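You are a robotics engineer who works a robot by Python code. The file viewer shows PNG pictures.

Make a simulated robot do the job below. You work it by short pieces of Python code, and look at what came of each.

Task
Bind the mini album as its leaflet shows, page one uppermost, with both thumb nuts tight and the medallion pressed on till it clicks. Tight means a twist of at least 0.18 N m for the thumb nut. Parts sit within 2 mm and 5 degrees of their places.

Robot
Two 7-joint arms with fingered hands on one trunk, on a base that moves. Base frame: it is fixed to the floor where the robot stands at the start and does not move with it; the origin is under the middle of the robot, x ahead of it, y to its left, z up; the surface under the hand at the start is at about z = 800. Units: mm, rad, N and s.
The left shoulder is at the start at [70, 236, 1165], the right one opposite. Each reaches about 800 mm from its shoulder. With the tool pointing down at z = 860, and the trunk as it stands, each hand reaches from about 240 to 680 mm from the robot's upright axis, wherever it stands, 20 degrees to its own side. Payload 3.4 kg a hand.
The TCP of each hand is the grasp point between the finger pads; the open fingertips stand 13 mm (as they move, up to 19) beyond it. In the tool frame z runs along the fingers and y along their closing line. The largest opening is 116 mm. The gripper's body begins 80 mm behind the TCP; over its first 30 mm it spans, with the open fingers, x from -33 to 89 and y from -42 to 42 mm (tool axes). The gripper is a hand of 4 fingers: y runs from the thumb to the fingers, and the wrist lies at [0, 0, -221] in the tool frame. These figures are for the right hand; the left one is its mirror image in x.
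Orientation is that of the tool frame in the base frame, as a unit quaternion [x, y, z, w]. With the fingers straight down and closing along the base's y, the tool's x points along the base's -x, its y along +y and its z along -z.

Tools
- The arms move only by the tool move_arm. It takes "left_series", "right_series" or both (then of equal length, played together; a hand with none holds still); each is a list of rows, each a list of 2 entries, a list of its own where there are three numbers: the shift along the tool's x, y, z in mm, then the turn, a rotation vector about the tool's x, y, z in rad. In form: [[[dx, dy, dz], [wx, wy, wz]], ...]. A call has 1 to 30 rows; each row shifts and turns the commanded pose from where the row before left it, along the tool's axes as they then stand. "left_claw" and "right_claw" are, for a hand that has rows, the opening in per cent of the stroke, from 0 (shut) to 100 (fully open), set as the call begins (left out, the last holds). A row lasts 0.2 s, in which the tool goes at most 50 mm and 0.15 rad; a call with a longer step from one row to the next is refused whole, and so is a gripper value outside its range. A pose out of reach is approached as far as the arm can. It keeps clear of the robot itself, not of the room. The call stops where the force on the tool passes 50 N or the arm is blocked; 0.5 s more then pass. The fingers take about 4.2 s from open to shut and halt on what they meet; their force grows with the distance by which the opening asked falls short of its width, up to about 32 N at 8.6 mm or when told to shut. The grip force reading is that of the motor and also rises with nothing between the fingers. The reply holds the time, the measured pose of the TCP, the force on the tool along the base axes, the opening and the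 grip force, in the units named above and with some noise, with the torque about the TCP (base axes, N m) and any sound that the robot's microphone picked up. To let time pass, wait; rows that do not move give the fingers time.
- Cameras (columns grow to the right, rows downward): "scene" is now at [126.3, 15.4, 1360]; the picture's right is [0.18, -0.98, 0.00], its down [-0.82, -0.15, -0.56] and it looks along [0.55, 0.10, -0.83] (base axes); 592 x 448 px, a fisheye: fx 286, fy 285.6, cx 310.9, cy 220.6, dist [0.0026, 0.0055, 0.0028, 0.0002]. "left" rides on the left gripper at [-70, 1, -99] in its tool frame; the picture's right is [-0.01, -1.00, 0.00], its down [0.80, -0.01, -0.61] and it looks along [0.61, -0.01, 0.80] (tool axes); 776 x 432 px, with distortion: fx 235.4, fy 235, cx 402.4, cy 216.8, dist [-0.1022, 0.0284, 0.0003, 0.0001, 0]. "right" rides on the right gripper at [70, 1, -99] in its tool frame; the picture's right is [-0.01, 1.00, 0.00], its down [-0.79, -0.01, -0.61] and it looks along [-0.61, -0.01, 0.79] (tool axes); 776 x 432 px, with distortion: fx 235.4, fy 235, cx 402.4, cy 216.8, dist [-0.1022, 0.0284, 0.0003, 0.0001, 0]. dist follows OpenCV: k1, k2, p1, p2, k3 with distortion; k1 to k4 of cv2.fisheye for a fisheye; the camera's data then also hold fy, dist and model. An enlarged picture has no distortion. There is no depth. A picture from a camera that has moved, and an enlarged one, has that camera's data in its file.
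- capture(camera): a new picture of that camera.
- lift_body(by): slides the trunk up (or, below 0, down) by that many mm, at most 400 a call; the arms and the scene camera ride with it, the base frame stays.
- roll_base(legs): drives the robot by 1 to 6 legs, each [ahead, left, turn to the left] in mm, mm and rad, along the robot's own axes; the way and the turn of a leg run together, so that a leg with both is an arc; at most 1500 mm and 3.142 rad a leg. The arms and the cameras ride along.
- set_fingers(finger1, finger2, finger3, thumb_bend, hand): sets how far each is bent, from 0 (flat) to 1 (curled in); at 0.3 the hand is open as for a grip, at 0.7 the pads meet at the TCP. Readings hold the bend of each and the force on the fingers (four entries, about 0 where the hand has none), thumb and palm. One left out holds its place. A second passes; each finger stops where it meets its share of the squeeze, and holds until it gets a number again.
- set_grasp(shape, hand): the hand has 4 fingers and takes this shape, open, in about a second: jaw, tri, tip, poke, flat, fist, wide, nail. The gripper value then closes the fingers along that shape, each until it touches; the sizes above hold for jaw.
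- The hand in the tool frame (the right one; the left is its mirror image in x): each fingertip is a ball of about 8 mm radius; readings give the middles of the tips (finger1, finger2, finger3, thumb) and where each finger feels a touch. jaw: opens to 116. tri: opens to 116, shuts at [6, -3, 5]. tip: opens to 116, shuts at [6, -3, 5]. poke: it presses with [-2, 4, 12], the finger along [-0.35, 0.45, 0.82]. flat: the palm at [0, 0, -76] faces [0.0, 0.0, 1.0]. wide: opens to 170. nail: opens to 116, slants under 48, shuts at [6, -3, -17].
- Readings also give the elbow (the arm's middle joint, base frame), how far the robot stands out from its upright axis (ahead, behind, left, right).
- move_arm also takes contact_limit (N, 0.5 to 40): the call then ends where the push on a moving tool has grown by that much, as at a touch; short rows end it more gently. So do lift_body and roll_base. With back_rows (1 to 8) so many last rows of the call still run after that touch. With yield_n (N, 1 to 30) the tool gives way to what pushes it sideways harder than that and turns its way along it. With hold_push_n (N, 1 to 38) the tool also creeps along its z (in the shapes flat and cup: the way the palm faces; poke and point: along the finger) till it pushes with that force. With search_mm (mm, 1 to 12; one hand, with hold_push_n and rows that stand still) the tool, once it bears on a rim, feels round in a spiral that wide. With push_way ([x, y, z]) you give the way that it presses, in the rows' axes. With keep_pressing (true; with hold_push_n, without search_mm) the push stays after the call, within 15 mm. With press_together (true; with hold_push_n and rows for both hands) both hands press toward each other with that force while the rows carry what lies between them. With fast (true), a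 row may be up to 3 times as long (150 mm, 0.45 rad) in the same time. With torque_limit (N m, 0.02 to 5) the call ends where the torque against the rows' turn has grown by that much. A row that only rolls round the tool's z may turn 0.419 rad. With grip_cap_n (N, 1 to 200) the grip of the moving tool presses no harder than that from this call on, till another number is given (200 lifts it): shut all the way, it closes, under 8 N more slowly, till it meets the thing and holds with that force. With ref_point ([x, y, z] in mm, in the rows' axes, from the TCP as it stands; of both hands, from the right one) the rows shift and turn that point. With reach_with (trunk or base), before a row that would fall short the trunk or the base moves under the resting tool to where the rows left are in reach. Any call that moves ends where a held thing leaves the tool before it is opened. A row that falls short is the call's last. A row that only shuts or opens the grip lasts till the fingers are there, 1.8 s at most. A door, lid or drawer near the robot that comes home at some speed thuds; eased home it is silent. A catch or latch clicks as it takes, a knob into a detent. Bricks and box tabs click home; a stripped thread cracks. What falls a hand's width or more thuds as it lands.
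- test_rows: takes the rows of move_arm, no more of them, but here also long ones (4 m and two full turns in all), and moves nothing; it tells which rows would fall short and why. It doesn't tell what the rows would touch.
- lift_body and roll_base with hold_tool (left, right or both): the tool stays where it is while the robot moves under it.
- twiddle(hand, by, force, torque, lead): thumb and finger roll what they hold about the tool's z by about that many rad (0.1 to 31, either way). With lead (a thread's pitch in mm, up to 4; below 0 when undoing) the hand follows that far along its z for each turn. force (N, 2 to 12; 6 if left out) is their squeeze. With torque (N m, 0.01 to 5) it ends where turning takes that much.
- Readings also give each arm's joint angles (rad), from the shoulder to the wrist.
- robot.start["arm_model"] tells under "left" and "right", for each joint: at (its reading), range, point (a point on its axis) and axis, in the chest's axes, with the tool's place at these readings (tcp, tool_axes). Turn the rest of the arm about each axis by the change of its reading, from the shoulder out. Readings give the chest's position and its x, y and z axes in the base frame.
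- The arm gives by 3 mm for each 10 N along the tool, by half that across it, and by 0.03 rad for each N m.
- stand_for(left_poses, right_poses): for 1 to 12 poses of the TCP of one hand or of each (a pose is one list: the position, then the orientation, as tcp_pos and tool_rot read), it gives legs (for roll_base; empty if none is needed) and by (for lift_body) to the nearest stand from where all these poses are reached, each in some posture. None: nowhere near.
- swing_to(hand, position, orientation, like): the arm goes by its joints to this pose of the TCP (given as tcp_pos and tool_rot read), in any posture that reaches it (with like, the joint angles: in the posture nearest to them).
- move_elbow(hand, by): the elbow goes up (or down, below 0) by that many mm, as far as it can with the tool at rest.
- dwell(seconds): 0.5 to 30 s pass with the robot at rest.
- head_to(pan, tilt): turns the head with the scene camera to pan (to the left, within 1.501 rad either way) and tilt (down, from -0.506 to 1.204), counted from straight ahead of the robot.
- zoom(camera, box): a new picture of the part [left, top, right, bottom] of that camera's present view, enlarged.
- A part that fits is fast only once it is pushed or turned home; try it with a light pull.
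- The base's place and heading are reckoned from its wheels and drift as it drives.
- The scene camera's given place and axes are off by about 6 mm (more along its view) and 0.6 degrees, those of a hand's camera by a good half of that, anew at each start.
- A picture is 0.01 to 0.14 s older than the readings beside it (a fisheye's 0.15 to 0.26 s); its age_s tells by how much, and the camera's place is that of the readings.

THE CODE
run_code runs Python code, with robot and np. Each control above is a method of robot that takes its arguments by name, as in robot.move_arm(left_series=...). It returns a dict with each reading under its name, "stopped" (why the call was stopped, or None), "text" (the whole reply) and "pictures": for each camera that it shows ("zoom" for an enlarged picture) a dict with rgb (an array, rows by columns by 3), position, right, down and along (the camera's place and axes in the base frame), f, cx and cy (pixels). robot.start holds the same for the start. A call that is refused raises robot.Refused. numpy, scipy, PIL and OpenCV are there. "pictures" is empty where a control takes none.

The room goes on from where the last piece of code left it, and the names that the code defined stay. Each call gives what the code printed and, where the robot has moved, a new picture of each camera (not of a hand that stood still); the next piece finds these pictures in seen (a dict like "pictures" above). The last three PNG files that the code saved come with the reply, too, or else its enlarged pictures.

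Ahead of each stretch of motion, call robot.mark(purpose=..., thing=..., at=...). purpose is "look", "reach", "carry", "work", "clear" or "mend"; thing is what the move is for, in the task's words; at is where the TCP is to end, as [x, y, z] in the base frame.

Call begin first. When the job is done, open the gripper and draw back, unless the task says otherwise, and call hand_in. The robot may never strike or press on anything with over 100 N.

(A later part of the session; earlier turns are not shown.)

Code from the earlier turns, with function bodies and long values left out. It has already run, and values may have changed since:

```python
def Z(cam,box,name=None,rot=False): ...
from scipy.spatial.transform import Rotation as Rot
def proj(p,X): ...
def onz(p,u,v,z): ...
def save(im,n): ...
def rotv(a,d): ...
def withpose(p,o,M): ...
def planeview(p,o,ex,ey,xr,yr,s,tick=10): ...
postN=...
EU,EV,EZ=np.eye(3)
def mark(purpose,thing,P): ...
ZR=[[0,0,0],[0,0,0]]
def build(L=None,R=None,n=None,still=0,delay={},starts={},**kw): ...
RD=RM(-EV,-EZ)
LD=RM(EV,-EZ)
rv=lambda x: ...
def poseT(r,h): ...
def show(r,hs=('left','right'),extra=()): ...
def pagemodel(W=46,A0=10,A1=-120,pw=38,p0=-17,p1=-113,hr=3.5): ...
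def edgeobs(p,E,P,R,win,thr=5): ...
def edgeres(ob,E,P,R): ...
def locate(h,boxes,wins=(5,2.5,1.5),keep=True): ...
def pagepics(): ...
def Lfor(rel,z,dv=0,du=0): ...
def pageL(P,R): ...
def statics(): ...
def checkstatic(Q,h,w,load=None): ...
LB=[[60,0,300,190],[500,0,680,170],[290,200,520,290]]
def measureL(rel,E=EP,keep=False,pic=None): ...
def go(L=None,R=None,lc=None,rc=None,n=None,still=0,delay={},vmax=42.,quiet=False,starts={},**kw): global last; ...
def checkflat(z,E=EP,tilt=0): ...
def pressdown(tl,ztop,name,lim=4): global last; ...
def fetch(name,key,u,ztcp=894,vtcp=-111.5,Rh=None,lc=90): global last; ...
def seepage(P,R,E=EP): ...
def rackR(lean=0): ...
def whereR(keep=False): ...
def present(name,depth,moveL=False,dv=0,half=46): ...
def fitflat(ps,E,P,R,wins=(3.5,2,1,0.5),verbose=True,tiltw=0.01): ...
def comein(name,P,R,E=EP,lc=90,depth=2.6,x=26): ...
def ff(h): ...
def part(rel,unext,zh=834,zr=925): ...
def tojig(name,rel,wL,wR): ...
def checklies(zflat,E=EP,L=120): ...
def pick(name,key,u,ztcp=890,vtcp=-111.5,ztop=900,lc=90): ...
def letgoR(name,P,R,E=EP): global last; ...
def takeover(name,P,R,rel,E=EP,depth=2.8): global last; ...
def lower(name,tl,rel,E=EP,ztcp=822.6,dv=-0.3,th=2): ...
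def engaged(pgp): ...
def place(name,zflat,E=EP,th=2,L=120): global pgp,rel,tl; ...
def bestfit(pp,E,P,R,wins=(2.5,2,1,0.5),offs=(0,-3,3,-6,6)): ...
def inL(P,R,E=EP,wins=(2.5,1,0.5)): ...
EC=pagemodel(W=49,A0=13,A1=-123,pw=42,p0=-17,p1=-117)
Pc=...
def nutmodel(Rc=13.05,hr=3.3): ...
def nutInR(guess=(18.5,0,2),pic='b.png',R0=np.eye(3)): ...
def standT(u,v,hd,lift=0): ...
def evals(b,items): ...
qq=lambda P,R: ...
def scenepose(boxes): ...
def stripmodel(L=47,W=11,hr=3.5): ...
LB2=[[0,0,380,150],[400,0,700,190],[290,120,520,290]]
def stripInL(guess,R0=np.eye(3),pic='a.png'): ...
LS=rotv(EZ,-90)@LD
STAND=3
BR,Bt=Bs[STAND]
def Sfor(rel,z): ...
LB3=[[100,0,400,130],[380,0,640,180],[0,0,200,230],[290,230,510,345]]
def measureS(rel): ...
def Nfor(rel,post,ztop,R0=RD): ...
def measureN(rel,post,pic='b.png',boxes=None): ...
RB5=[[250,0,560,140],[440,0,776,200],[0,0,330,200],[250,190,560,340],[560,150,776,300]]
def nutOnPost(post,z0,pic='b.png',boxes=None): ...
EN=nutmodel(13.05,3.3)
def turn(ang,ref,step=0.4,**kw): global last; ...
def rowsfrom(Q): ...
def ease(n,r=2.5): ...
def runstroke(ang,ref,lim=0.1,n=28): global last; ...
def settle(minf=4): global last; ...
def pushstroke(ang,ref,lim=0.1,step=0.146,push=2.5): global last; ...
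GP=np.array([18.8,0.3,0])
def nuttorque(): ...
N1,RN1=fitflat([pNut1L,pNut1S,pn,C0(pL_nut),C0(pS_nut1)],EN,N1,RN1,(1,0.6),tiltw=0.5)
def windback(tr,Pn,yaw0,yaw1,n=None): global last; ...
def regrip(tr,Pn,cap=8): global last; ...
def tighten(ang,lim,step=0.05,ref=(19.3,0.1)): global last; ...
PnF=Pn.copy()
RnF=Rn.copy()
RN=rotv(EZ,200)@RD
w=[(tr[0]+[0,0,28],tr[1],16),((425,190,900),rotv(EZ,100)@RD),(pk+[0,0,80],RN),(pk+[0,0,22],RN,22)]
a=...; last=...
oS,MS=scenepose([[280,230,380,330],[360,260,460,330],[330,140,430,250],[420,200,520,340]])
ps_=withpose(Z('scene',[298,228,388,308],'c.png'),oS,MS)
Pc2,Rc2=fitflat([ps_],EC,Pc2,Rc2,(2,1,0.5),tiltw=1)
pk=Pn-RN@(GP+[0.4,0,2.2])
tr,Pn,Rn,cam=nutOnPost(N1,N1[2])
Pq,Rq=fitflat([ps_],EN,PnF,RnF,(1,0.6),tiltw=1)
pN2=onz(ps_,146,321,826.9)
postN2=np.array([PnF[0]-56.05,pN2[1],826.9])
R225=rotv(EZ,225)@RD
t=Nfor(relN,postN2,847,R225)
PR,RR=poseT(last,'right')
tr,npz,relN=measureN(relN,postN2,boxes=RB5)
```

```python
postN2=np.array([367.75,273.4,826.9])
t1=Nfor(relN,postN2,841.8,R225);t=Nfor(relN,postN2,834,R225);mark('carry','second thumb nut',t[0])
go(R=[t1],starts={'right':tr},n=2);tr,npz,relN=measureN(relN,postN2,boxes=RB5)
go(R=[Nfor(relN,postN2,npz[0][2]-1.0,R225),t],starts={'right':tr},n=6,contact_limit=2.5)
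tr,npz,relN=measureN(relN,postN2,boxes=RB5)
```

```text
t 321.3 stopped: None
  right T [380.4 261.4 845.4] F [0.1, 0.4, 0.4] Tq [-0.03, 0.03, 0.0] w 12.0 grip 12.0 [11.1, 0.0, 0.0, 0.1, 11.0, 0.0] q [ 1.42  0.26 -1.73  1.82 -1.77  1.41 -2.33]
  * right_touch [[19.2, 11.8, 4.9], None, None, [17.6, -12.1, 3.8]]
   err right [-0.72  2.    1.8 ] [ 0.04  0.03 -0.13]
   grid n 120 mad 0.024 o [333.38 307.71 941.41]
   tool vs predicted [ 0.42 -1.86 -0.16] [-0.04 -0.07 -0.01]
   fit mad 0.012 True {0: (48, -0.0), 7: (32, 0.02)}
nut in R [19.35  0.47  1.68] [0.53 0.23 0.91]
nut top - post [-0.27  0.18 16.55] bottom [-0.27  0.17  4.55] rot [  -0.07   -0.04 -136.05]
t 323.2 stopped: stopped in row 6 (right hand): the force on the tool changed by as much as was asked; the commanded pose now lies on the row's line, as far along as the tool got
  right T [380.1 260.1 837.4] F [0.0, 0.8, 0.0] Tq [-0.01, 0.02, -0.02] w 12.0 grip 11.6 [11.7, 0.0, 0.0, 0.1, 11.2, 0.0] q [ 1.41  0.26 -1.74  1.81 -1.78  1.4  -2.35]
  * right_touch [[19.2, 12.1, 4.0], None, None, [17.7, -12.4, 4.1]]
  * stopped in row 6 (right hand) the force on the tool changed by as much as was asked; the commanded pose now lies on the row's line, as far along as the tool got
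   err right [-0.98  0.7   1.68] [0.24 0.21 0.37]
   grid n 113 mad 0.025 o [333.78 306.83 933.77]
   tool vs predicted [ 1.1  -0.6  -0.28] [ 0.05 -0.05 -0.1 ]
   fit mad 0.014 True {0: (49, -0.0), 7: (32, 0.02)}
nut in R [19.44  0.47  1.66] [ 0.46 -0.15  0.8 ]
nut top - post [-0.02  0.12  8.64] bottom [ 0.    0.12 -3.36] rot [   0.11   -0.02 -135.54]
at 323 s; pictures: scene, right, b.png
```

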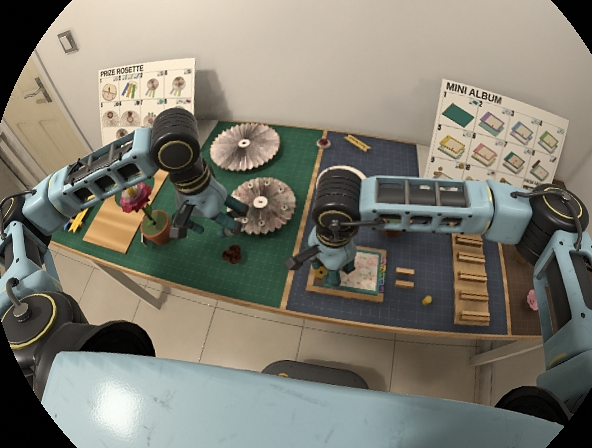

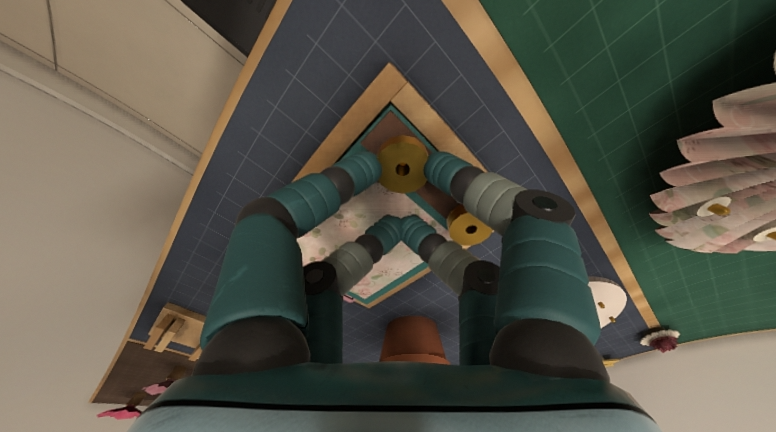

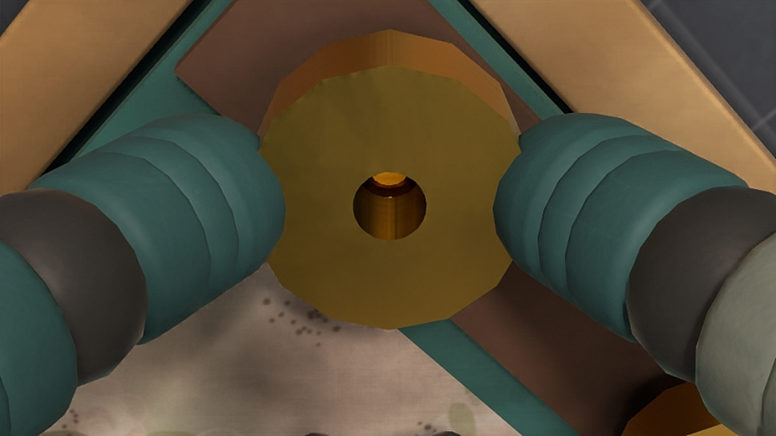

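```python
def clearFar(psi,ztop,half):
    R=rotv(EZ,psi)@RD;P=np.array([postN2[0],postN2[1],ztop])-R@(GP+[0,0,1.2]);S=[]
    for sx in (-19,19):
        for sy in (-1,1):
            S+=[(sx,sy*half,4.7,8.3),(sx,sy*(half+3.5),10,4.6),(sx,sy*(half+4.5),-2,8.7),(sx,sy*(half+9.5),-9,9.2),(sx,sy*(half+16),-17,10)]
    S=np.array(S);X=S[:,:3]@R.T+P;dr=np.maximum(np.linalg.norm(X[:,:2]-PnF[:2],axis=1)-13.1,0);dz=np.maximum(X[:,2]-831.4,0)
    return (np.hypot(dr,dz)-S[:,3]).min()
for z in (835,833,831.5): print(z,[(p,round(clearFar(p,z,25),1)) for p in (-20,-25,-30,-35,200,205,210,215)])
mark('work','second thumb nut',tr[0])
pushstroke(np.radians(224.5+26),(19.3,0.4),lim=0.12,step=0.148)
print('torque about nut',nuttorque())
tr,Pn,Rn,cam=nutOnPost(postN2,834.9)
```

```text
835 [(-20, np.float64(9.3)), (-25, np.float64(5.5)), (-30, np.float64(2.0)), (-35, np.float64(-0.7)), (200, np.float64(9.3)), (205, np.float64(5.5)), (210, np.float64(2.1)), (215, np.float64(-0.6))]
833 [(-20, np.float64(8.3)), (-25, np.float64(4.6)), (-30, np.float64(0.9)), (-35, np.float64(-2.3)), (200, np.float64(8.3)), (205, np.float64(4.7)), (210, np.float64(1.0)), (215, np.float64(-2.2))]
831.5 [(-20, np.float64(7.4)), (-25, np.float64(4.1)), (-30, np.float64(0.2)), (-35, np.float64(-3.4)), (200, np.float64(7.3)), (205, np.float64(4.1)), (210, np.float64(0.3)), (215, np.float64(-3.2))]
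t 329.8 stopped: None
  right T [376.7 291.8 836.3] F [1.1, -3.4, 1.4] Tq [0.02, 0.03, 0.03] w 11.9 grip 12.6 [11.2, 0.0, 0.0, 0.0, 12.3, 0.0] q [ 1.01  0.14 -1.38  1.73 -2.12  1.73  1.93]
  * right_touch [[19.1, 11.9, 3.9], None, None, [19.3, -12.0, 3.9]]
turned 4.273
torque about nut -0.004834125214449297
   grid n 84 mad 0.014 o [345.75 231.05 932.39]
   tool vs predicted [-0.51 -0.18  0.01] [0.04 0.06 0.19]
nut mad 0.008 off [-0.4  0.4] top z 834.87 tilt [0.09 0.1 ] yaw mod 25.7: 0.9 in tool [19.88  0.32  1.31] hand yaw -25.4 tcp z 836.3
at 330 s; pictures: scene, right, b.png
```

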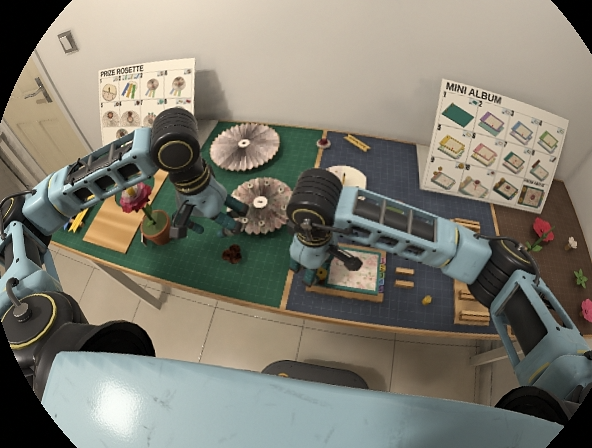

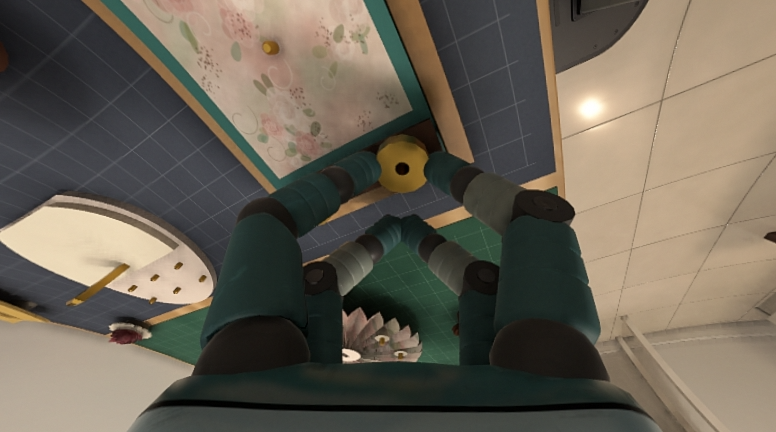

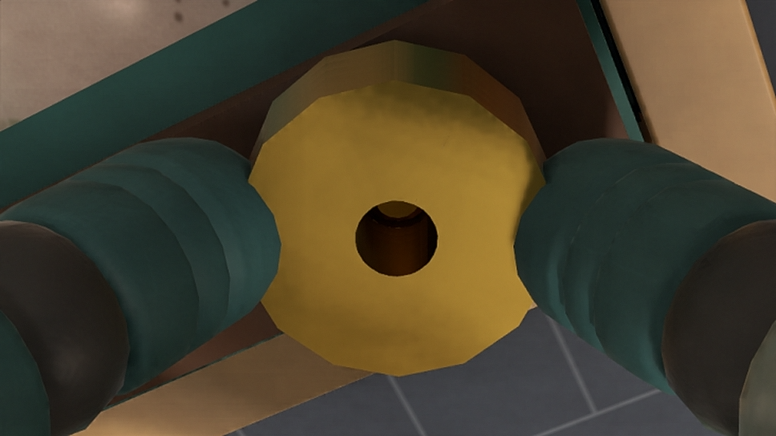

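```python
def yawof(tr,near): 
    y=np.degrees(Rot.from_matrix(tr[1]@RD.T).as_rotvec()[2]);return y+360*round((near-y)/360)
def cycle(cap=12,lim=0.13,y1=205,y2=-25):
    global tr,Pn,Rn,cam,last
    last=robot.move_arm(right_series=[ZR],right_claw=30)
    windback(tr,Pn,yawof(tr,0),y1)
    tr,Pn,Rn,cam=nutOnPost(postN2,Pn[2])
    if last['stopped'] or not regrip(tr,Pn,cap): return False
    pushstroke(np.radians(yawof(tr,200)-y2),(19.1,0.3),lim=lim,step=0.146)
    tq=nuttorque();el=last['right_elbow'][2];stp=last['stopped'];print('torque about nut %.3f'%tq,'elbow z',el)
    z0=Pn[2];tr,Pn,Rn,cam=nutOnPost(postN2,Pn[2]-0.5)
    return not stp and tq<0.1 and el>960 and z0-Pn[2]>0.35
print(last['right_elbow'])
for i in range(2):
    if not cycle(): break
```

```text
[314.4, 67.6, 1024.4]
t 334.3 stopped: None
  right T [372.4 257.9 835.4] F [0.6, -0.8, -0.2] Tq [0.0, 0.01, -0.01] w 35.2 grip 0.2 [0.1, 0.0, 0.0, 0.0, 0.0, 0.0] q [ 1.41  0.27 -1.75  1.83 -1.78  1.4  -1.99]
   grid n 177 mad 0.030 o [346.96 317.31 932.18]
   tool vs predicted [ 1.66 -1.77  0.13] [-0.05 -0.08 -0.26]
nut mad 0.010 off [-0.23  0.17] top z 834.93 tilt [0.13 0.04] yaw mod 25.7: 0.6 in tool [18.62  1.45  0.64] hand yaw -154.9 tcp z 835.5
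grip 337.0 [11.4  0.   0.1 12.2] [[19.1, 16.4, 3.3], [-19.0, 5.2, 3.6], [-19.1, -5.9, 3.9], [19.1, -18.7, 4.1]]
t 343.4 stopped: None
  right T [375.1 292.3 836.6] F [-1.5, -4.2, 2.8] Tq [-0.06, 0.0, 0.03] w 13.9 grip 11.8 [11.9, 0.0, 0.1, 0.0, 12.0, 0.1] q [ 1.06  0.14 -1.42  1.71 -2.07  1.7   1.94]
  * right_touch [[18.7, 12.7, 3.9], None, None, [17.8, -11.7, 3.8]]
turned 3.925
torque about nut 0.040 elbow z 1028.2
   grid n 83 mad 0.011 o [346.79 231.74 932.88]
   tool vs predicted [ 0.78 -0.29 -0.45] [0.   0.13 0.03]
nut mad 0.008 off [-0.22  0.41] top z 834.26 tilt [ 0.02 -0.07] yaw mod 25.7: 4.9 in tool [19.98 -0.25  1.97] hand yaw -25.2 tcp z 836.2
t 348.1 stopped: None
  right T [374.8 257.1 837. ] F [-0.5, 0.5, 0.4] Tq [0.03, 0.02, -0.01] w 35.3 grip 0.0 [0.0, 0.1, 0.0, 0.0, 0.0, 0.0] q [ 1.44  0.27 -1.77  1.84 -1.77  1.38 -1.98]
   grid n 184 mad 0.029 o [347.8  316.79 932.78]
   tool vs predicted [ 0.87 -1.27 -0.8 ] [ 0.04 -0.04 -0.16]
nut mad 0.012 off [-0.06  0.2 ] top z 834.35 tilt [ 0.21 -0.05] yaw mod 25.7: 4.9 in tool [19.45  0.29  1.85] hand yaw -154.9 tcp z 836.2
grip 350.5 [10.3  0.1  0.1 11.1] [[17.6, 18.8, 4.3], [-19.0, 4.4, 4.0], [-19.0, -6.5, 3.5], [19.8, -17.1, 4.4]]
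t 356.7 stopped: None
  right T [375.9 290.4 834.2] F [-0.7, 0.3, 1.5] Tq [-0.03, 0.06, 0.02] w 15.1 grip 12.1 [11.0, 0.0, 0.0, 0.0, 11.1, 0.0] q [ 1.08  0.15 -1.45  1.72 -2.05  1.68  1.95]
  * right_touch [[18.5, 12.1, 3.9], None, None, [17.5, -11.8, 4.0]]
turned 3.923
torque about nut 0.034 elbow z 1036.5
   grid n 84 mad 0.012 o [346.85 231.47 930.63]
   tool vs predicted [ 0.6   1.28 -0.16] [0.11 0.07 0.12]
nut mad 0.007 off [0.24 0.35] top z 833.66 tilt [-0.04 -0.06] yaw mod 25.7: 10.4 in tool [19.83  0.23  0.43] hand yaw -24.8 tcp z 834.1
at 357 s; pictures: scene, right, b.png
```

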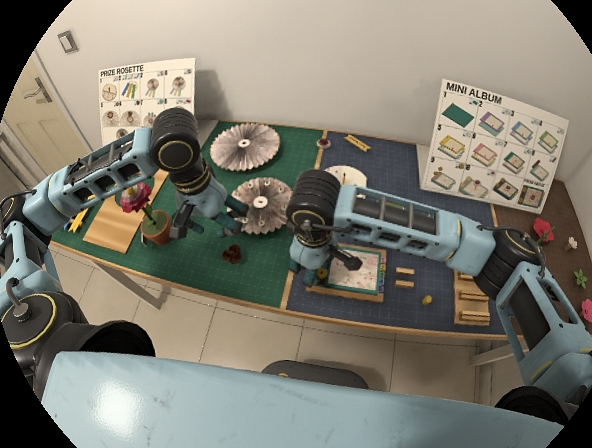

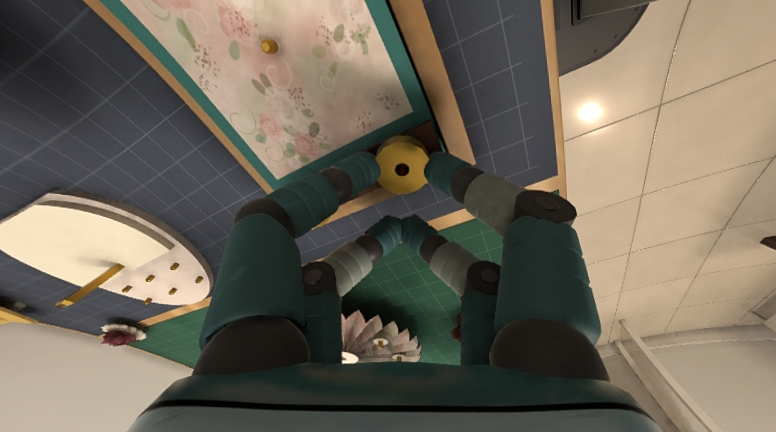

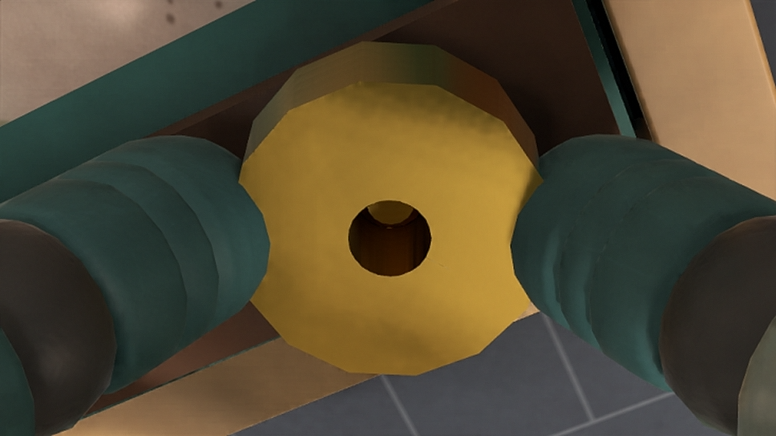

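```python
GZ_=2.9
for i in range(3):
    if not cycle(cap=12 if i<2 else 18): break
```

```text
t 361.1 stopped: None
  right T [374.8 258.2 836.4] F [0.0, -0.1, -0.5] Tq [0.02, 0.02, 0.02] w 34.7 grip 0.1 [0.0, 0.0, 0.0, 0.0, 0.0, 0.0] q [ 1.44  0.27 -1.78  1.84 -1.76  1.37 -1.97]
   grid n 183 mad 0.029 o [347.99 315.67 932.69]
   tool vs predicted [ 0.3  -3.28 -0.63] [-0.07 -0.11 -0.27]
nut mad 0.008 off [0.42 0.15] top z 833.67 tilt [ 0.14 -0.04] yaw mod 25.7: 10.3 in tool [19.83  1.51  2.21] hand yaw -155.3 tcp z 835.7
grip 363.8 [ 9.7  0.   0.1 10.8] [[19.3, 18.5, 3.6], [-19.1, 5.3, 3.6], [-19.1, -4.7, 3.3], [19.1, -16.8, 3.8]]
t 370.0 stopped: None
  right T [376.8 292.  834.9] F [0.9, -3.6, 1.4] Tq [-0.1, 0.0, 0.07] w 14.4 grip 12.0 [10.8, 0.1, 0.0, 0.0, 12.2, 0.0] q [ 1.1   0.16 -1.46  1.72 -2.03  1.66  1.95]
  * right_touch [[19.0, 13.2, 4.2], None, None, [18.3, -12.3, 3.9]]
turned 3.9219999999999997
torque about nut 0.039 elbow z 1043.2
   grid n 83 mad 0.012 o [347.68 230.46 931.12]
   tool vs predicted [-0.07 -0.47 -0.01] [-0.03  0.04  0.04]
nut mad 0.007 off [0.2  0.31] top z 833.21 tilt [-0.19  0.19] yaw mod 25.7: 16.5 in tool [19.85  0.58  1.63] hand yaw -24.7 tcp z 834.9
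t 374.6 stopped: None
  right T [376.1 257.4 835.7] F [0.3, 1.1, 0.0] Tq [-0.01, -0.02, -0.02] w 34.9 grip 0.1 [0.1, 0.0, 0.0, 0.0, 0.1, 0.0] q [ 1.45  0.26 -1.79  1.83 -1.75  1.36 -1.98]
   grid n 178 mad 0.030 o [349.51 317.64 931.55]
   tool vs predicted [ 0.55 -0.93 -0.86] [-0.03 -0.   -0.2 ]
nut mad 0.009 off [0.4  0.18] top z 833.09 tilt [ 0.12 -0.07] yaw mod 25.7: 15.9 in tool [19.08 -0.51  1.84] hand yaw -155.1 tcp z 834.9
grip 377.3 [9.6 0.  0.  9.7] [[18.7, 18.5, 4.1], [-18.6, 5.2, 4.6], [-18.8, -4.7, 3.7], [19.1, -17.3, 4.0]]
t 383.5 stopped: None
  right T [375.2 290.5 833.1] F [1.1, -3.4, 1.8] Tq [-0.07, -0.02, 0.06] w 14.7 grip 12.1 [9.3, 0.1, 0.0, 0.0, 11.8, 0.1] q [ 1.11  0.15 -1.48  1.72 -2.02  1.65  1.96]
  * right_touch [[19.2, 13.5, 3.9], None, None, [18.1, -11.3, 4.1]]
turned 3.932
torque about nut 0.025 elbow z 1044.8
   grid n 81 mad 0.010 o [346.25 230.97 930.74]
   tool vs predicted [0.32 0.64 0.92] [0.05 0.04 0.23]
nut mad 0.007 off [-0.78  0.38] top z 832.51 tilt [-0.09  0.09] yaw mod 25.7: 22.4 in tool [19.34  0.41  1.6 ] hand yaw -25.0 tcp z 834.1
t 388.3 stopped: None
  right T [374.9 258.3 834.6] F [0.2, -1.0, -0.2] Tq [0.02, -0.01, -0.04] w 35.0 grip 0.1 [0.0, 0.1, 0.0, 0.1, 0.1, 0.1] q [ 1.46  0.26 -1.8   1.83 -1.75  1.35 -1.97]
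   grid n 171 mad 0.029 o [347.24 317.45 931.29]
   tool vs predicted [-0.21 -1.57 -0.15] [ 0.03 -0.06 -0.19]
nut mad 0.011 off [-0.57  0.23] top z 832.38 tilt [0.26 0.03] yaw mod 25.7: 21.9 in tool [18.53  0.3   2.16] hand yaw -155.0 tcp z 834.5
grip 390.7 [13.5  0.   0.  13.5] [[18.9, 17.9, 3.5], [-18.5, 4.5, 3.8], [-19.6, -4.8, 3.0], [17.8, -16.5, 2.6]]
t 397.0 stopped: None
  right T [375.5 291.7 833.5] F [0.5, -4.4, 2.4] Tq [-0.05, 0.0, 0.05] w 16.3 grip 18.2 [15.1, 0.1, 0.0, 0.0, 17.1, 0.0] q [ 1.11  0.16 -1.48  1.72 -2.02  1.64  1.97]
  * right_touch [[19.5, 12.5, 4.3], None, None, [17.6, -11.7, 3.1]]
turned 3.938
torque about nut 0.022 elbow z 1045.8
   grid n 78 mad 0.011 o [345.31 230.9  928.94]
   tool vs predicted [-0.42 -0.55 -1.04] [-0.02 -0.03  0.05]
nut mad 0.012 off [-0.72  0.5 ] top z 831.61 tilt [ 0.3  -0.07] yaw mod 25.7: 3.2 in tool [19.06 -0.17  0.86] hand yaw -25.4 tcp z 832.5
at 397 s; pictures: scene, b.png
```

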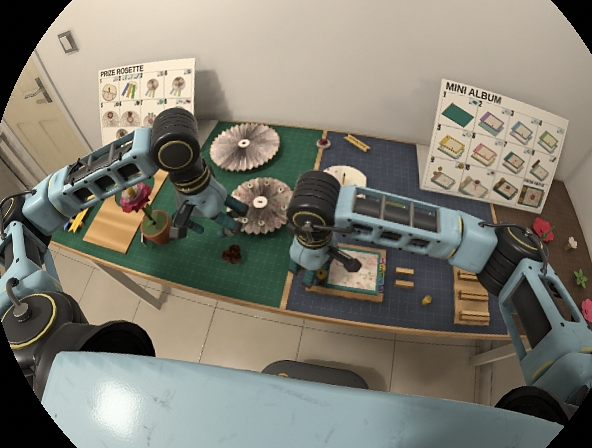

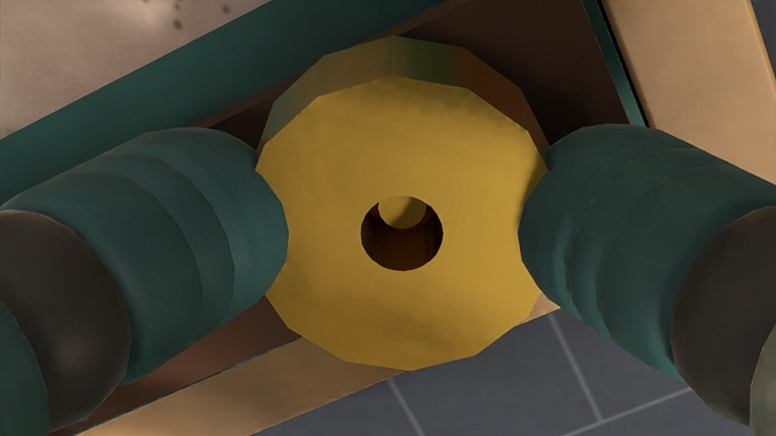

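```python
GZ_=3.1
cycle(cap=18,lim=0.13)
```

```text
t 402.0 stopped: None
  right T [375.2 257.7 833.5] F [0.3, -1.1, 0.3] Tq [0.02, -0.04, 0.01] w 35.2 grip 0.1 [0.1, 0.1, 0.0, 0.0, 0.1, 0.1] q [ 1.46  0.26 -1.8   1.83 -1.75  1.35 -1.97]
   grid n 173 mad 0.028 o [347.59 317.26 930.14]
   tool vs predicted [ 0.28 -1.54  0.16] [ 0.04 -0.03 -0.02]
nut mad 0.010 off [-0.58  0.22] top z 831.79 tilt [0.31 0.11] yaw mod 25.7: 3.0 in tool [19.35 -0.06  1.86] hand yaw -154.7 tcp z 833.6
grip 404.7 [15.5  0.   0.  15.2] [[19.0, 18.5, 4.4], [-18.6, 4.5, 3.0], [-18.7, -5.7, 4.0], [19.5, -17.5, 4.4]]
t 409.5 stopped: stopped in row 20 (right hand): the torque grew by the amount asked; the commanded pose is now the measured one
  right T [352.6 288.5 835.7] F [0.3, -0.8, 3.1] Tq [-0.03, -0.03, 0.06] w 14.6 grip 18.2 [16.5, 0.1, 0.0, 0.0, 16.7, 0.0] q [ 1.24  0.17 -1.62  1.8  -1.92  1.55  0.83]
  * right_touch [[18.2, 12.0, 5.6], None, None, [17.5, -11.7, 4.8]]
  * stopped in row 20 (right hand) the torque grew by the amount asked; the commanded pose is now the measured one
turned 2.8
torque about nut 0.070 elbow z 1075.3
   grid n 42 mad 0.013 o [399.52 241.22 931.75]
   tool vs predicted [-0.13 -0.49 -1.05] [ 0.04 -0.   -0.69]
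nut mad 0.007 off [-0.86  0.33] top z 831.30 tilt [0.31 0.1 ] yaw mod 25.7: 12.4 in tool [20.28  0.26  3.57] hand yaw 46.0 tcp z 834.7
at 410 s; pictures: scene, right, b.png
```

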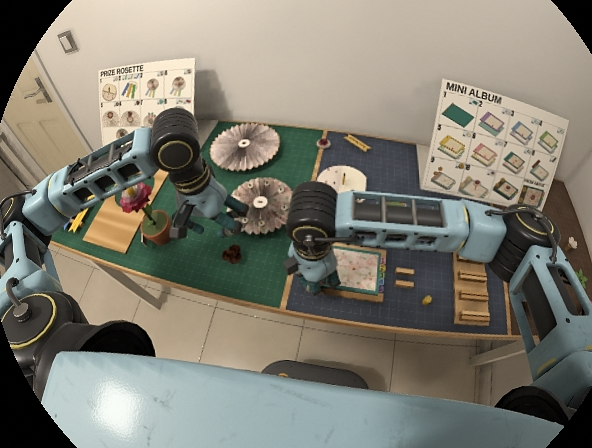

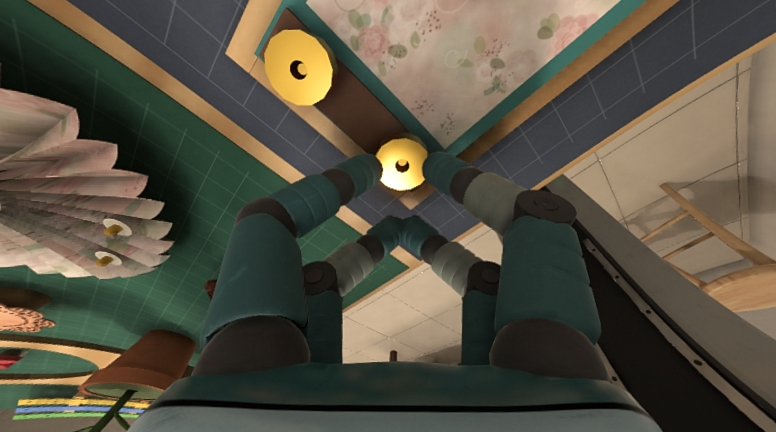

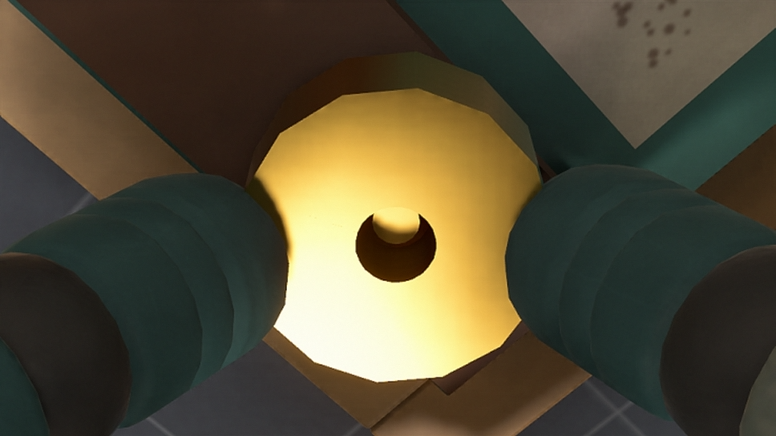

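```python
tighten(0.55,0.2,ref=(19.6,0.2))
tr,Pn,Rn,cam=nutOnPost(postN2,Pn[2])
```

```text
t 412.2 stopped: None
  right T [361.7 292.5 839.6] F [-1.3, 0.8, 1.8] Tq [-0.02, 0.02, 0.18] w 12.0 grip 17.5 [21.9, 0.1, 0.0, 0.0, 20.4, 0.0] q [ 1.2   0.16 -1.56  1.76 -1.94  1.6   1.32]
  * right_touch [[16.8, 11.3, 9.8], None, None, [22.1, -12.8, 11.7]]
turned 0.488 torque about nut 0.194
   grid n 68 mad 0.013 o [378.97 229.45 935.61]
   tool vs predicted [-0.33  0.99 -0.99] [ 0.13 -0.05  0.12]
nut mad 0.010 off [0.11 0.17] top z 831.24 tilt [ 0.37 -0.18] yaw mod 25.7: 14.0 in tool [20.92 -0.62  7.53] hand yaw 16.3 tcp z 838.6
at 412 s; pictures: scene, right, b.png
```

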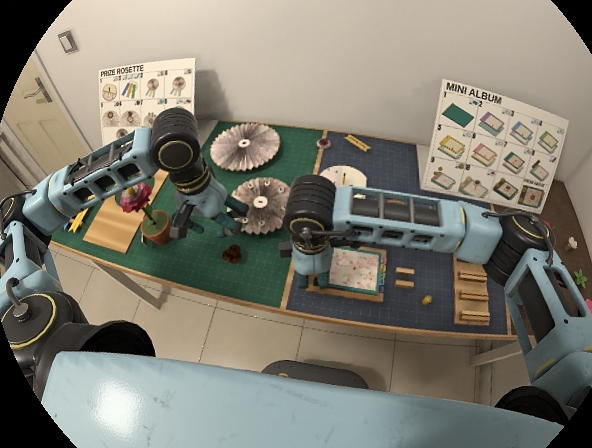

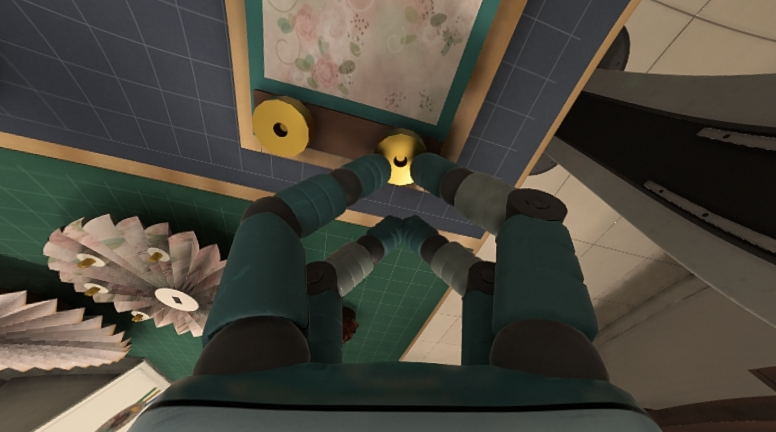

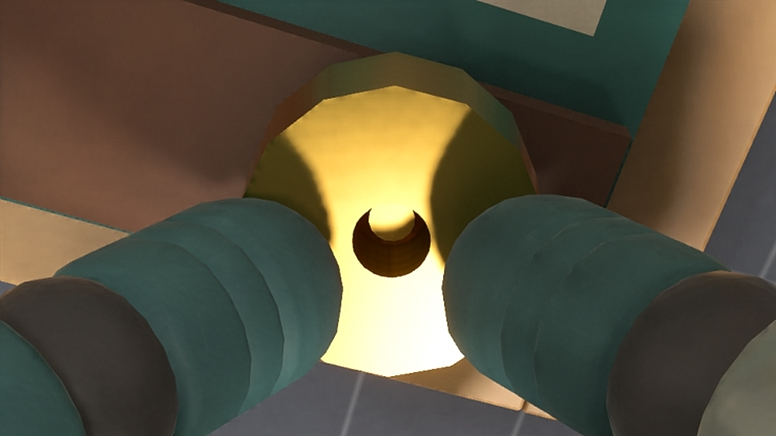

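```python
GZ_=1.3
last=robot.move_arm(right_series=[ZR],right_claw=30);print(last['right_width'],last['right_fingertips'])
if last['right_width']<33: last=robot.dwell(seconds=0.5);print(last['right_width'],last['right_fingertips'])
tr,Pn,Rn,cam=nutOnPost(postN2,Pn[2])
off0=tr[1].T@(Pn-tr[0]);Q=[tr];y0=yawof(tr,0)
for s in ease(9):
    R=rotv(EZ,y0+(125-y0)*s)@RD;Q.append((Pn-R@(off0+(GP+[0,0,GZ_]-off0)*s),R))
last=robot.move_arm(right_series=rowsfrom(Q),fast=True);show(last,['right'])
tr,Pn,Rn,cam=nutOnPost(postN2,Pn[2])
if regrip(tr,Pn,18):
    tighten(0.45,0.28)
    tr,Pn,Rn,cam=nutOnPost(postN2,Pn[2])
```

```text
35.4 [[19.0, 25.3, 5.8], [-19.3, 25.8, 3.8], [-18.1, -26.2, 3.9], [19.0, -26.0, 4.5]]
   grid n 66 mad 0.013 o [377.89 228.86 935.26]
   tool vs predicted [-0.16  0.17 -0.75] [ 0.01  0.05 -0.1 ]
nut mad 0.005 off [0.1  0.18] top z 831.42 tilt [ 0.05 -0.03] yaw mod 25.7: 14.7 in tool [20.49 -0.64  6.95] hand yaw 15.5 tcp z 838.2
t 415.8 stopped: None
  right T [352.3 263.6 832.5] F [-0.1, 0.3, 0.9] Tq [-0.01, 0.03, -0.01] w 35.2 grip 0.0 [0.0, 0.0, 0.1, 0.1, 0.0, 0.1] q [ 1.36  0.26 -1.73  1.88 -1.83  1.43 -0.52]
   grid n 130 mad 0.013 o [407.96 298.91 928.47]
   tool vs predicted [-0.31 -1.99 -0.49] [-0.   -0.01 -0.13]
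nut mad 0.010 off [ 0.21 -0.05] top z 831.60 tilt [ 0.1 -0.1] yaw mod 25.7: 14.7 in tool [19.86 -0.42  0.44] hand yaw 125.1 tcp z 832.1
grip 418.5 [15.7  0.   0.  16.1] [[19.0, 18.1, 4.4], [-19.4, 5.2, 4.1], [-18.3, -4.5, 4.3], [19.1, -16.7, 4.5]]
t 421.6 stopped: None
  right T [351.2 272.5 831.6] F [0.6, -0.1, 3.5] Tq [0.02, -0.05, 0.17] w 14.3 grip 17.9 [18.3, 0.1, 0.0, 0.0, 17.6, 0.0] q [ 1.32  0.23 -1.7   1.86 -1.86  1.46 -0.08]
  * right_touch [[17.7, 12.8, 3.6], None, None, [18.7, -10.6, 2.8]]
turned 0.447 torque about nut 0.176
   grid n 85 mad 0.017 o [415.28 281.75 928.05]
   tool vs predicted [-1.87 -1.16 -0.33] [-0.04  0.04  0.2 ]
nut mad 0.008 off [ 0.16 -0.05] top z 831.42 tilt [-0.05 -0.13] yaw mod 25.7: 7.1 in tool [18.63  1.29 -0.08] hand yaw 100.1 tcp z 831.3
at 422 s; pictures: scene, right, b.png
```

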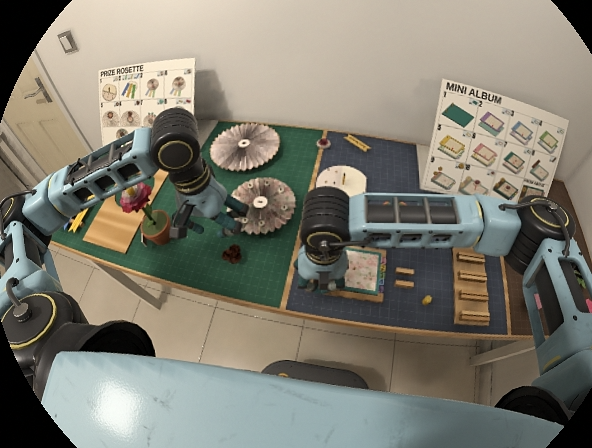

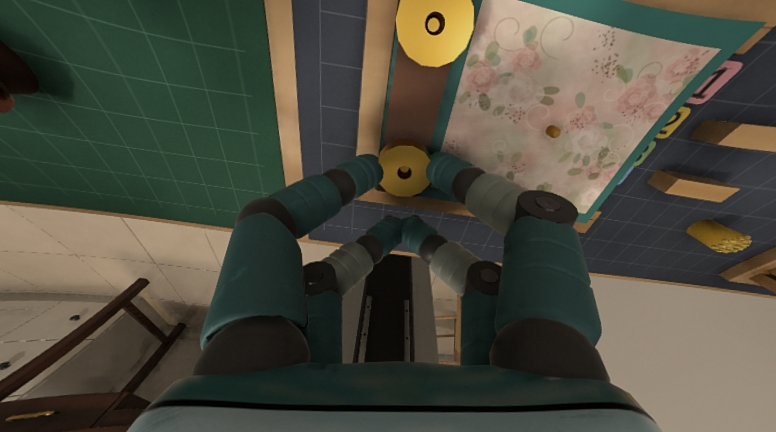

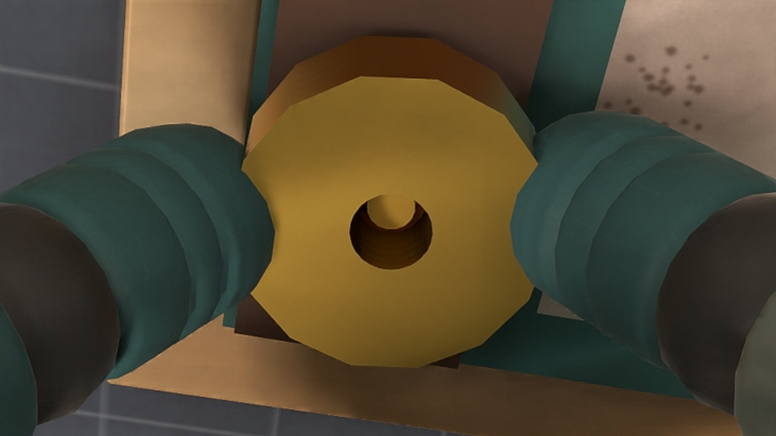

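```python
for i,n in enumerate((6,4,3)):
    last=robot.move_arm(right_series=[[[0,0,0],[0,0,0.05]]]*n+[ZR]*2,ref_point=[19.0,0.8,5.0],torque_limit=0.16);show(last,['right']);tq=nuttorque();print('torque about nut %.3f'%tq)
    tr,Pn,Rn,cam=nutOnPost(postN2,Pn[2])
    if tq>0.295 or last['stopped']: break
```

```text
t 423.7 stopped: None
  right T [348.4 278.2 831.5] F [1.4, -1.9, 4.1] Tq [0.04, -0.06, 0.23] w 14.0 grip 18.7 [20.2, 0.0, 0.0, 0.0, 17.9, 0.0] q [ 1.29  0.21 -1.68  1.84 -1.88  1.49  0.22]
  * left_mean force [0.09, 0.25, -0.14]
  * right_mean force [1.06, -1.3, 3.5]
  * right_touch [[17.8, 14.3, 4.1], None, None, [18.5, -10.8, 3.9]]
torque about nut 0.256
   grid n 72 mad 0.027 o [414.91 267.02 927.83]
   tool vs predicted [ 0.3  -1.1  -0.31] [-0.14  0.03 -0.03]
nut mad 0.012 off [0.08 0.04] top z 831.28 tilt [-0.03 -0.1 ] yaw mod 25.7: 20.1 in tool [19.47  1.12 -0.04] hand yaw 82.4 tcp z 831.2
t 425.6 stopped: None
  right T [352.6 281.8 831.2] F [1.4, -2.7, 2.9] Tq [0.0, -0.05, 0.28] w 13.9 grip 17.9 [21.2, 0.0, 0.0, 0.1, 18.9, 0.0] q [ 1.28  0.2  -1.66  1.83 -1.89  1.5   0.42]
  * left_mean force [-0.33, -0.12, 0.04]
  * right_mean force [1.01, -2.39, 2.11]
  * right_touch [[16.5, 14.7, 3.2], None, None, [19.2, -11.4, 5.1]]
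torque about nut 0.323
   grid n 56 mad 0.021 o [413.09 257.51 927.96]
   tool vs predicted [-2.25 -1.17  0.04] [-0.01  0.02 -0.08]
nut mad 0.007 off [0.07 0.07] top z 831.33 tilt [-0.06  0.05] yaw mod 25.7: 12.2 in tool [18.87  1.1  -0.01] hand yaw 71.0 tcp z 831.3
at 426 s; pictures: scene, right, b.png
```

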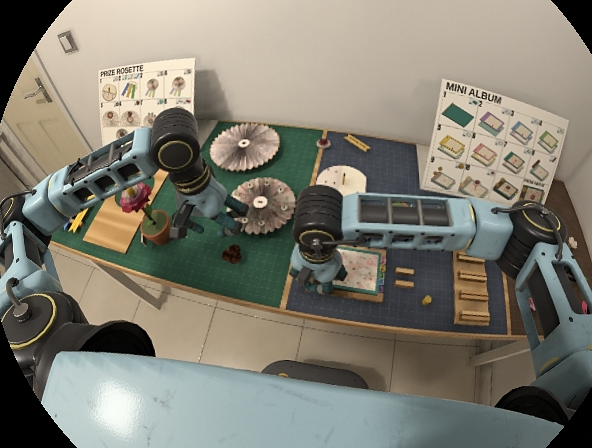

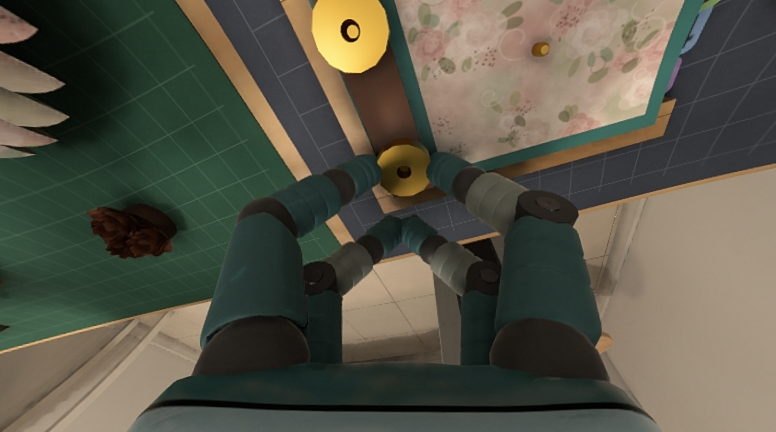

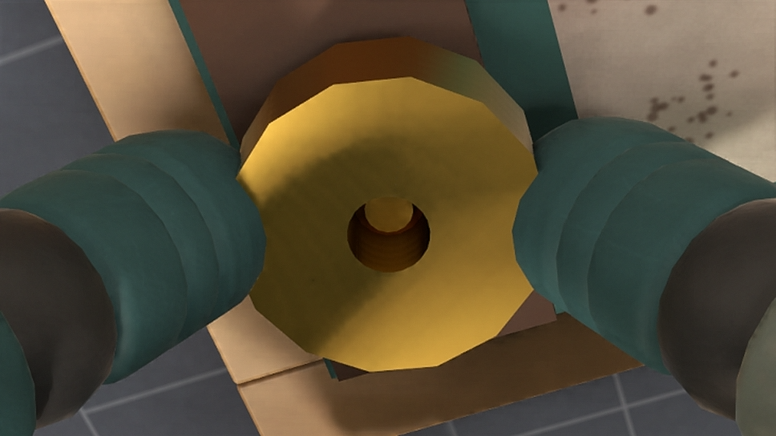

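```python
mark('clear','second thumb nut',(330,-40,940))
last=robot.move_arm(right_series=[[[0,0,-0.8],[0,0,0]]]+[ZR]*4,right_claw=30);show(last,['right'],extra=('right_fingertips',))
tr,PnN,RnN,cam=nutOnPost(postN2,Pn[2])
q=withpose(Z('right',[280,0,430,85]),*cam)
Pq,Rq=fitflat([q],EN,PnF,RnF,(1.5,0.8,0.4));print('far nut',Pq-PnF,np.degrees(Rot.from_matrix(Rq@RnF.T).as_rotvec()))
pStudR=withpose(Z('right',[505,30,575,70],'a.png'),*cam)
if ff('right').max()<1:
    go(R=[(tr[0]+[0,0,28],tr[1],16),(tr[0]+[0,-30,85],rotv(EZ,60)@RD),((330,-40,940),RD)],starts={'right':tr})
    mark('reach','medallion',(778,333,818))
    last=robot.set_grasp(shape='jaw',hand='left')
    print(robot.stand_for(left_poses=[qq((779,333,815),LS),qq((779,333,880),LS),qq((396,206,828),LS),qq((396,206,890),LS)])['text'])
    evals((165,215,0,0),[('left','med',(779,333,815),LS),('left','med up',(779,333,880),LS),('left','stud',(396,206,828),LS),('left','stud up',(396,206,900),LS)])
    print(BR@np.r_[last['robot x, y, heading'][:2],0]+Bt)
```

```text
t 427.5 stopped: None
  right T [351.5 282.9 831.8] F [0.2, 0.3, 0.4] Tq [0.02, -0.03, -0.02] w 36.5 grip 0.1 [0.0, 0.0, 0.0, 0.0, 0.1, 0.1] q [ 1.28  0.2  -1.66  1.83 -1.89  1.5   0.42]
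  * left_mean force [-0.26, -0.22, 0.03]
  * right_mean force [0.11, -0.03, -0.08]
   right_fingertips [[19.7, 26.0, 3.9], [-19.0, 25.3, 4.0], [-19.3, -25.1, 3.6], [18.9, -25.2, 4.0]]
   grid n 57 mad 0.024 o [413.   257.43 927.94]
   tool vs predicted [-1.17 -1.86 -0.46] [-0.2   0.03 -0.1 ]
nut mad 0.007 off [ 0.11 -0.01] top z 831.57 tilt [-0.15 -0.26] yaw mod 25.7: 13.2 in tool [19.12  1.35 -0.21] hand yaw 70.6 tcp z 831.3
   fit mad 0.004 True {0: (40, -0.0), 7: (32, 0.01)}
far nut [-0.01 -0.17  0.14] [ 0.05 -0.07  0.46]
t 431.1 stopped: None
  right T [332.1 -41.5 937.2] F [-0.9, 0.0, 0.5] Tq [0.0, 0.0, 0.03] w 36.3 grip 0.1 [0.0, 0.0, 0.1, 0.0, 0.1, 0.0] q [ 1.29  1.52 -1.31  2.46 -1.59  1.57  0.94]
   err right [ 2.08 -1.53 -2.79] [ 0.1   0.28 -0.13]
legs: [[150.0, 75.0, 0.0], [0.0, 0.0, -0.524]]
by: -100.0
stand (165, 215, 0, 0)
  med      [ 1.27  0.04 -1.33  0.51  1.23 -1.42 -1.12] err 0.000 margin 0.44 [ 335.  221. 1092.] [ 615.  114. 1036.]
  med up   [ 1.4   0.14 -1.43  0.7   1.37 -1.52 -1.03] err 0.000 margin 0.49 [ 342.  249. 1124.] [ 615.  114. 1101.]
  stud     [ 1.35  0.22 -1.85  2.19  1.21 -1.43  0.44] err 0.000 margin 0.33 [ 335.  271. 1101.] [ 231.  -10. 1049.]
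  stud up  [ 1.64  0.21 -1.77  2.26  1.51 -1.38  0.48] err 0.000 margin 0.25 [ 343.  267. 1181.] [ 231.  -10. 1121.]
[ 12.99 238.15   0.11]
at 432 s; pictures: scene, right, left, b.png, a.png
```

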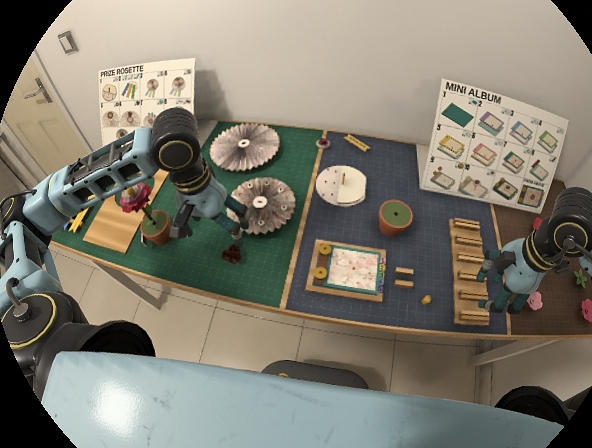

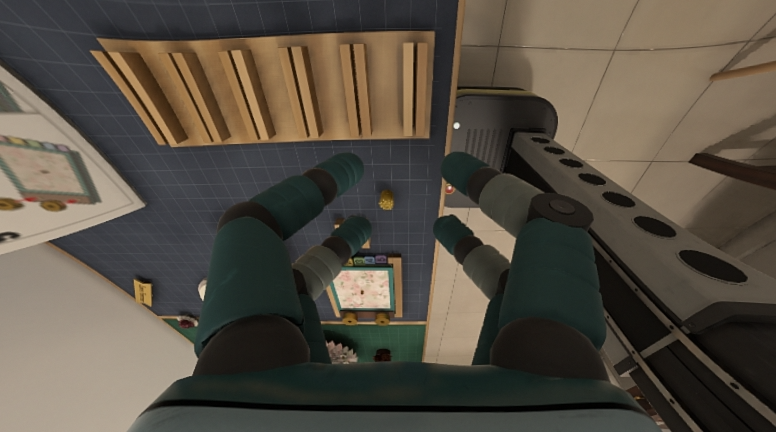

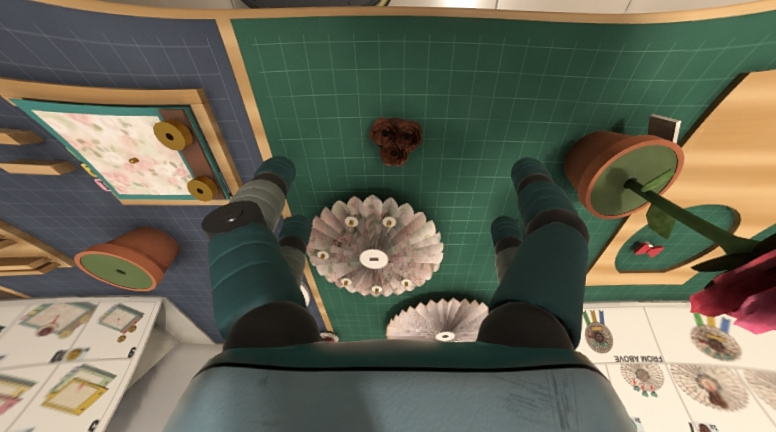

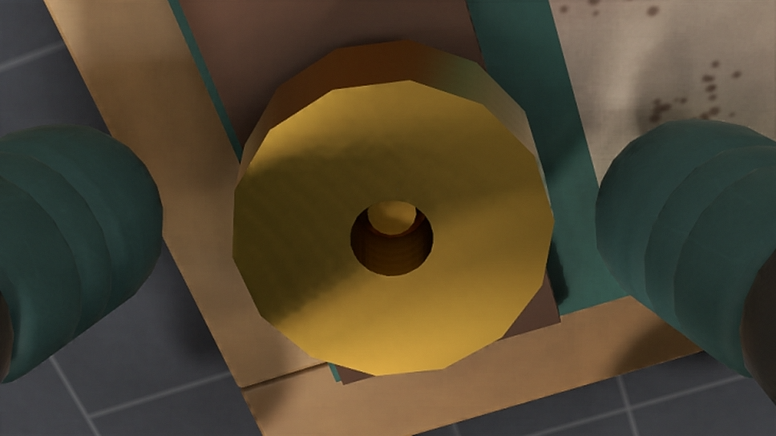

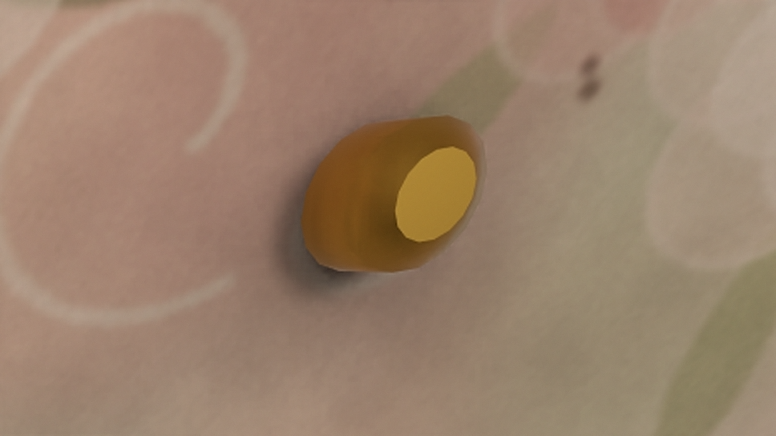

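```python
print(LB,LB2,LB3,RB5)
print(STAND,BR,Bt)
r=robot.capture(camera='scene'); 
from PIL import Image
Image.fromarray(r['pictures']['scene']['rgb']).save('s.png')
r=robot.capture(camera='left'); 
Image.fromarray(r['pictures']['left']['rgb']).save('l.png')
```

```text
[[60, 0, 300, 190], [500, 0, 680, 170], [290, 200, 520, 290]] [[0, 0, 380, 150], [400, 0, 700, 190], [290, 120, 520, 290]] [[100, 0, 400, 130], [380, 0, 640, 180], [0, 0, 200, 230], [290, 230, 510, 345]] [[250, 0, 560, 140], [440, 0, 776, 200], [0, 0, 330, 200], [250, 190, 560, 340], [560, 150, 776, 300]]
3 [[ 0.97  0.23  0.  ]
 [-0.23  0.97  0.  ]
 [-0.   -0.    1.  ]] [-0.35 -2.63  0.13]
at 432 s; pictures: s.png, l.png
```

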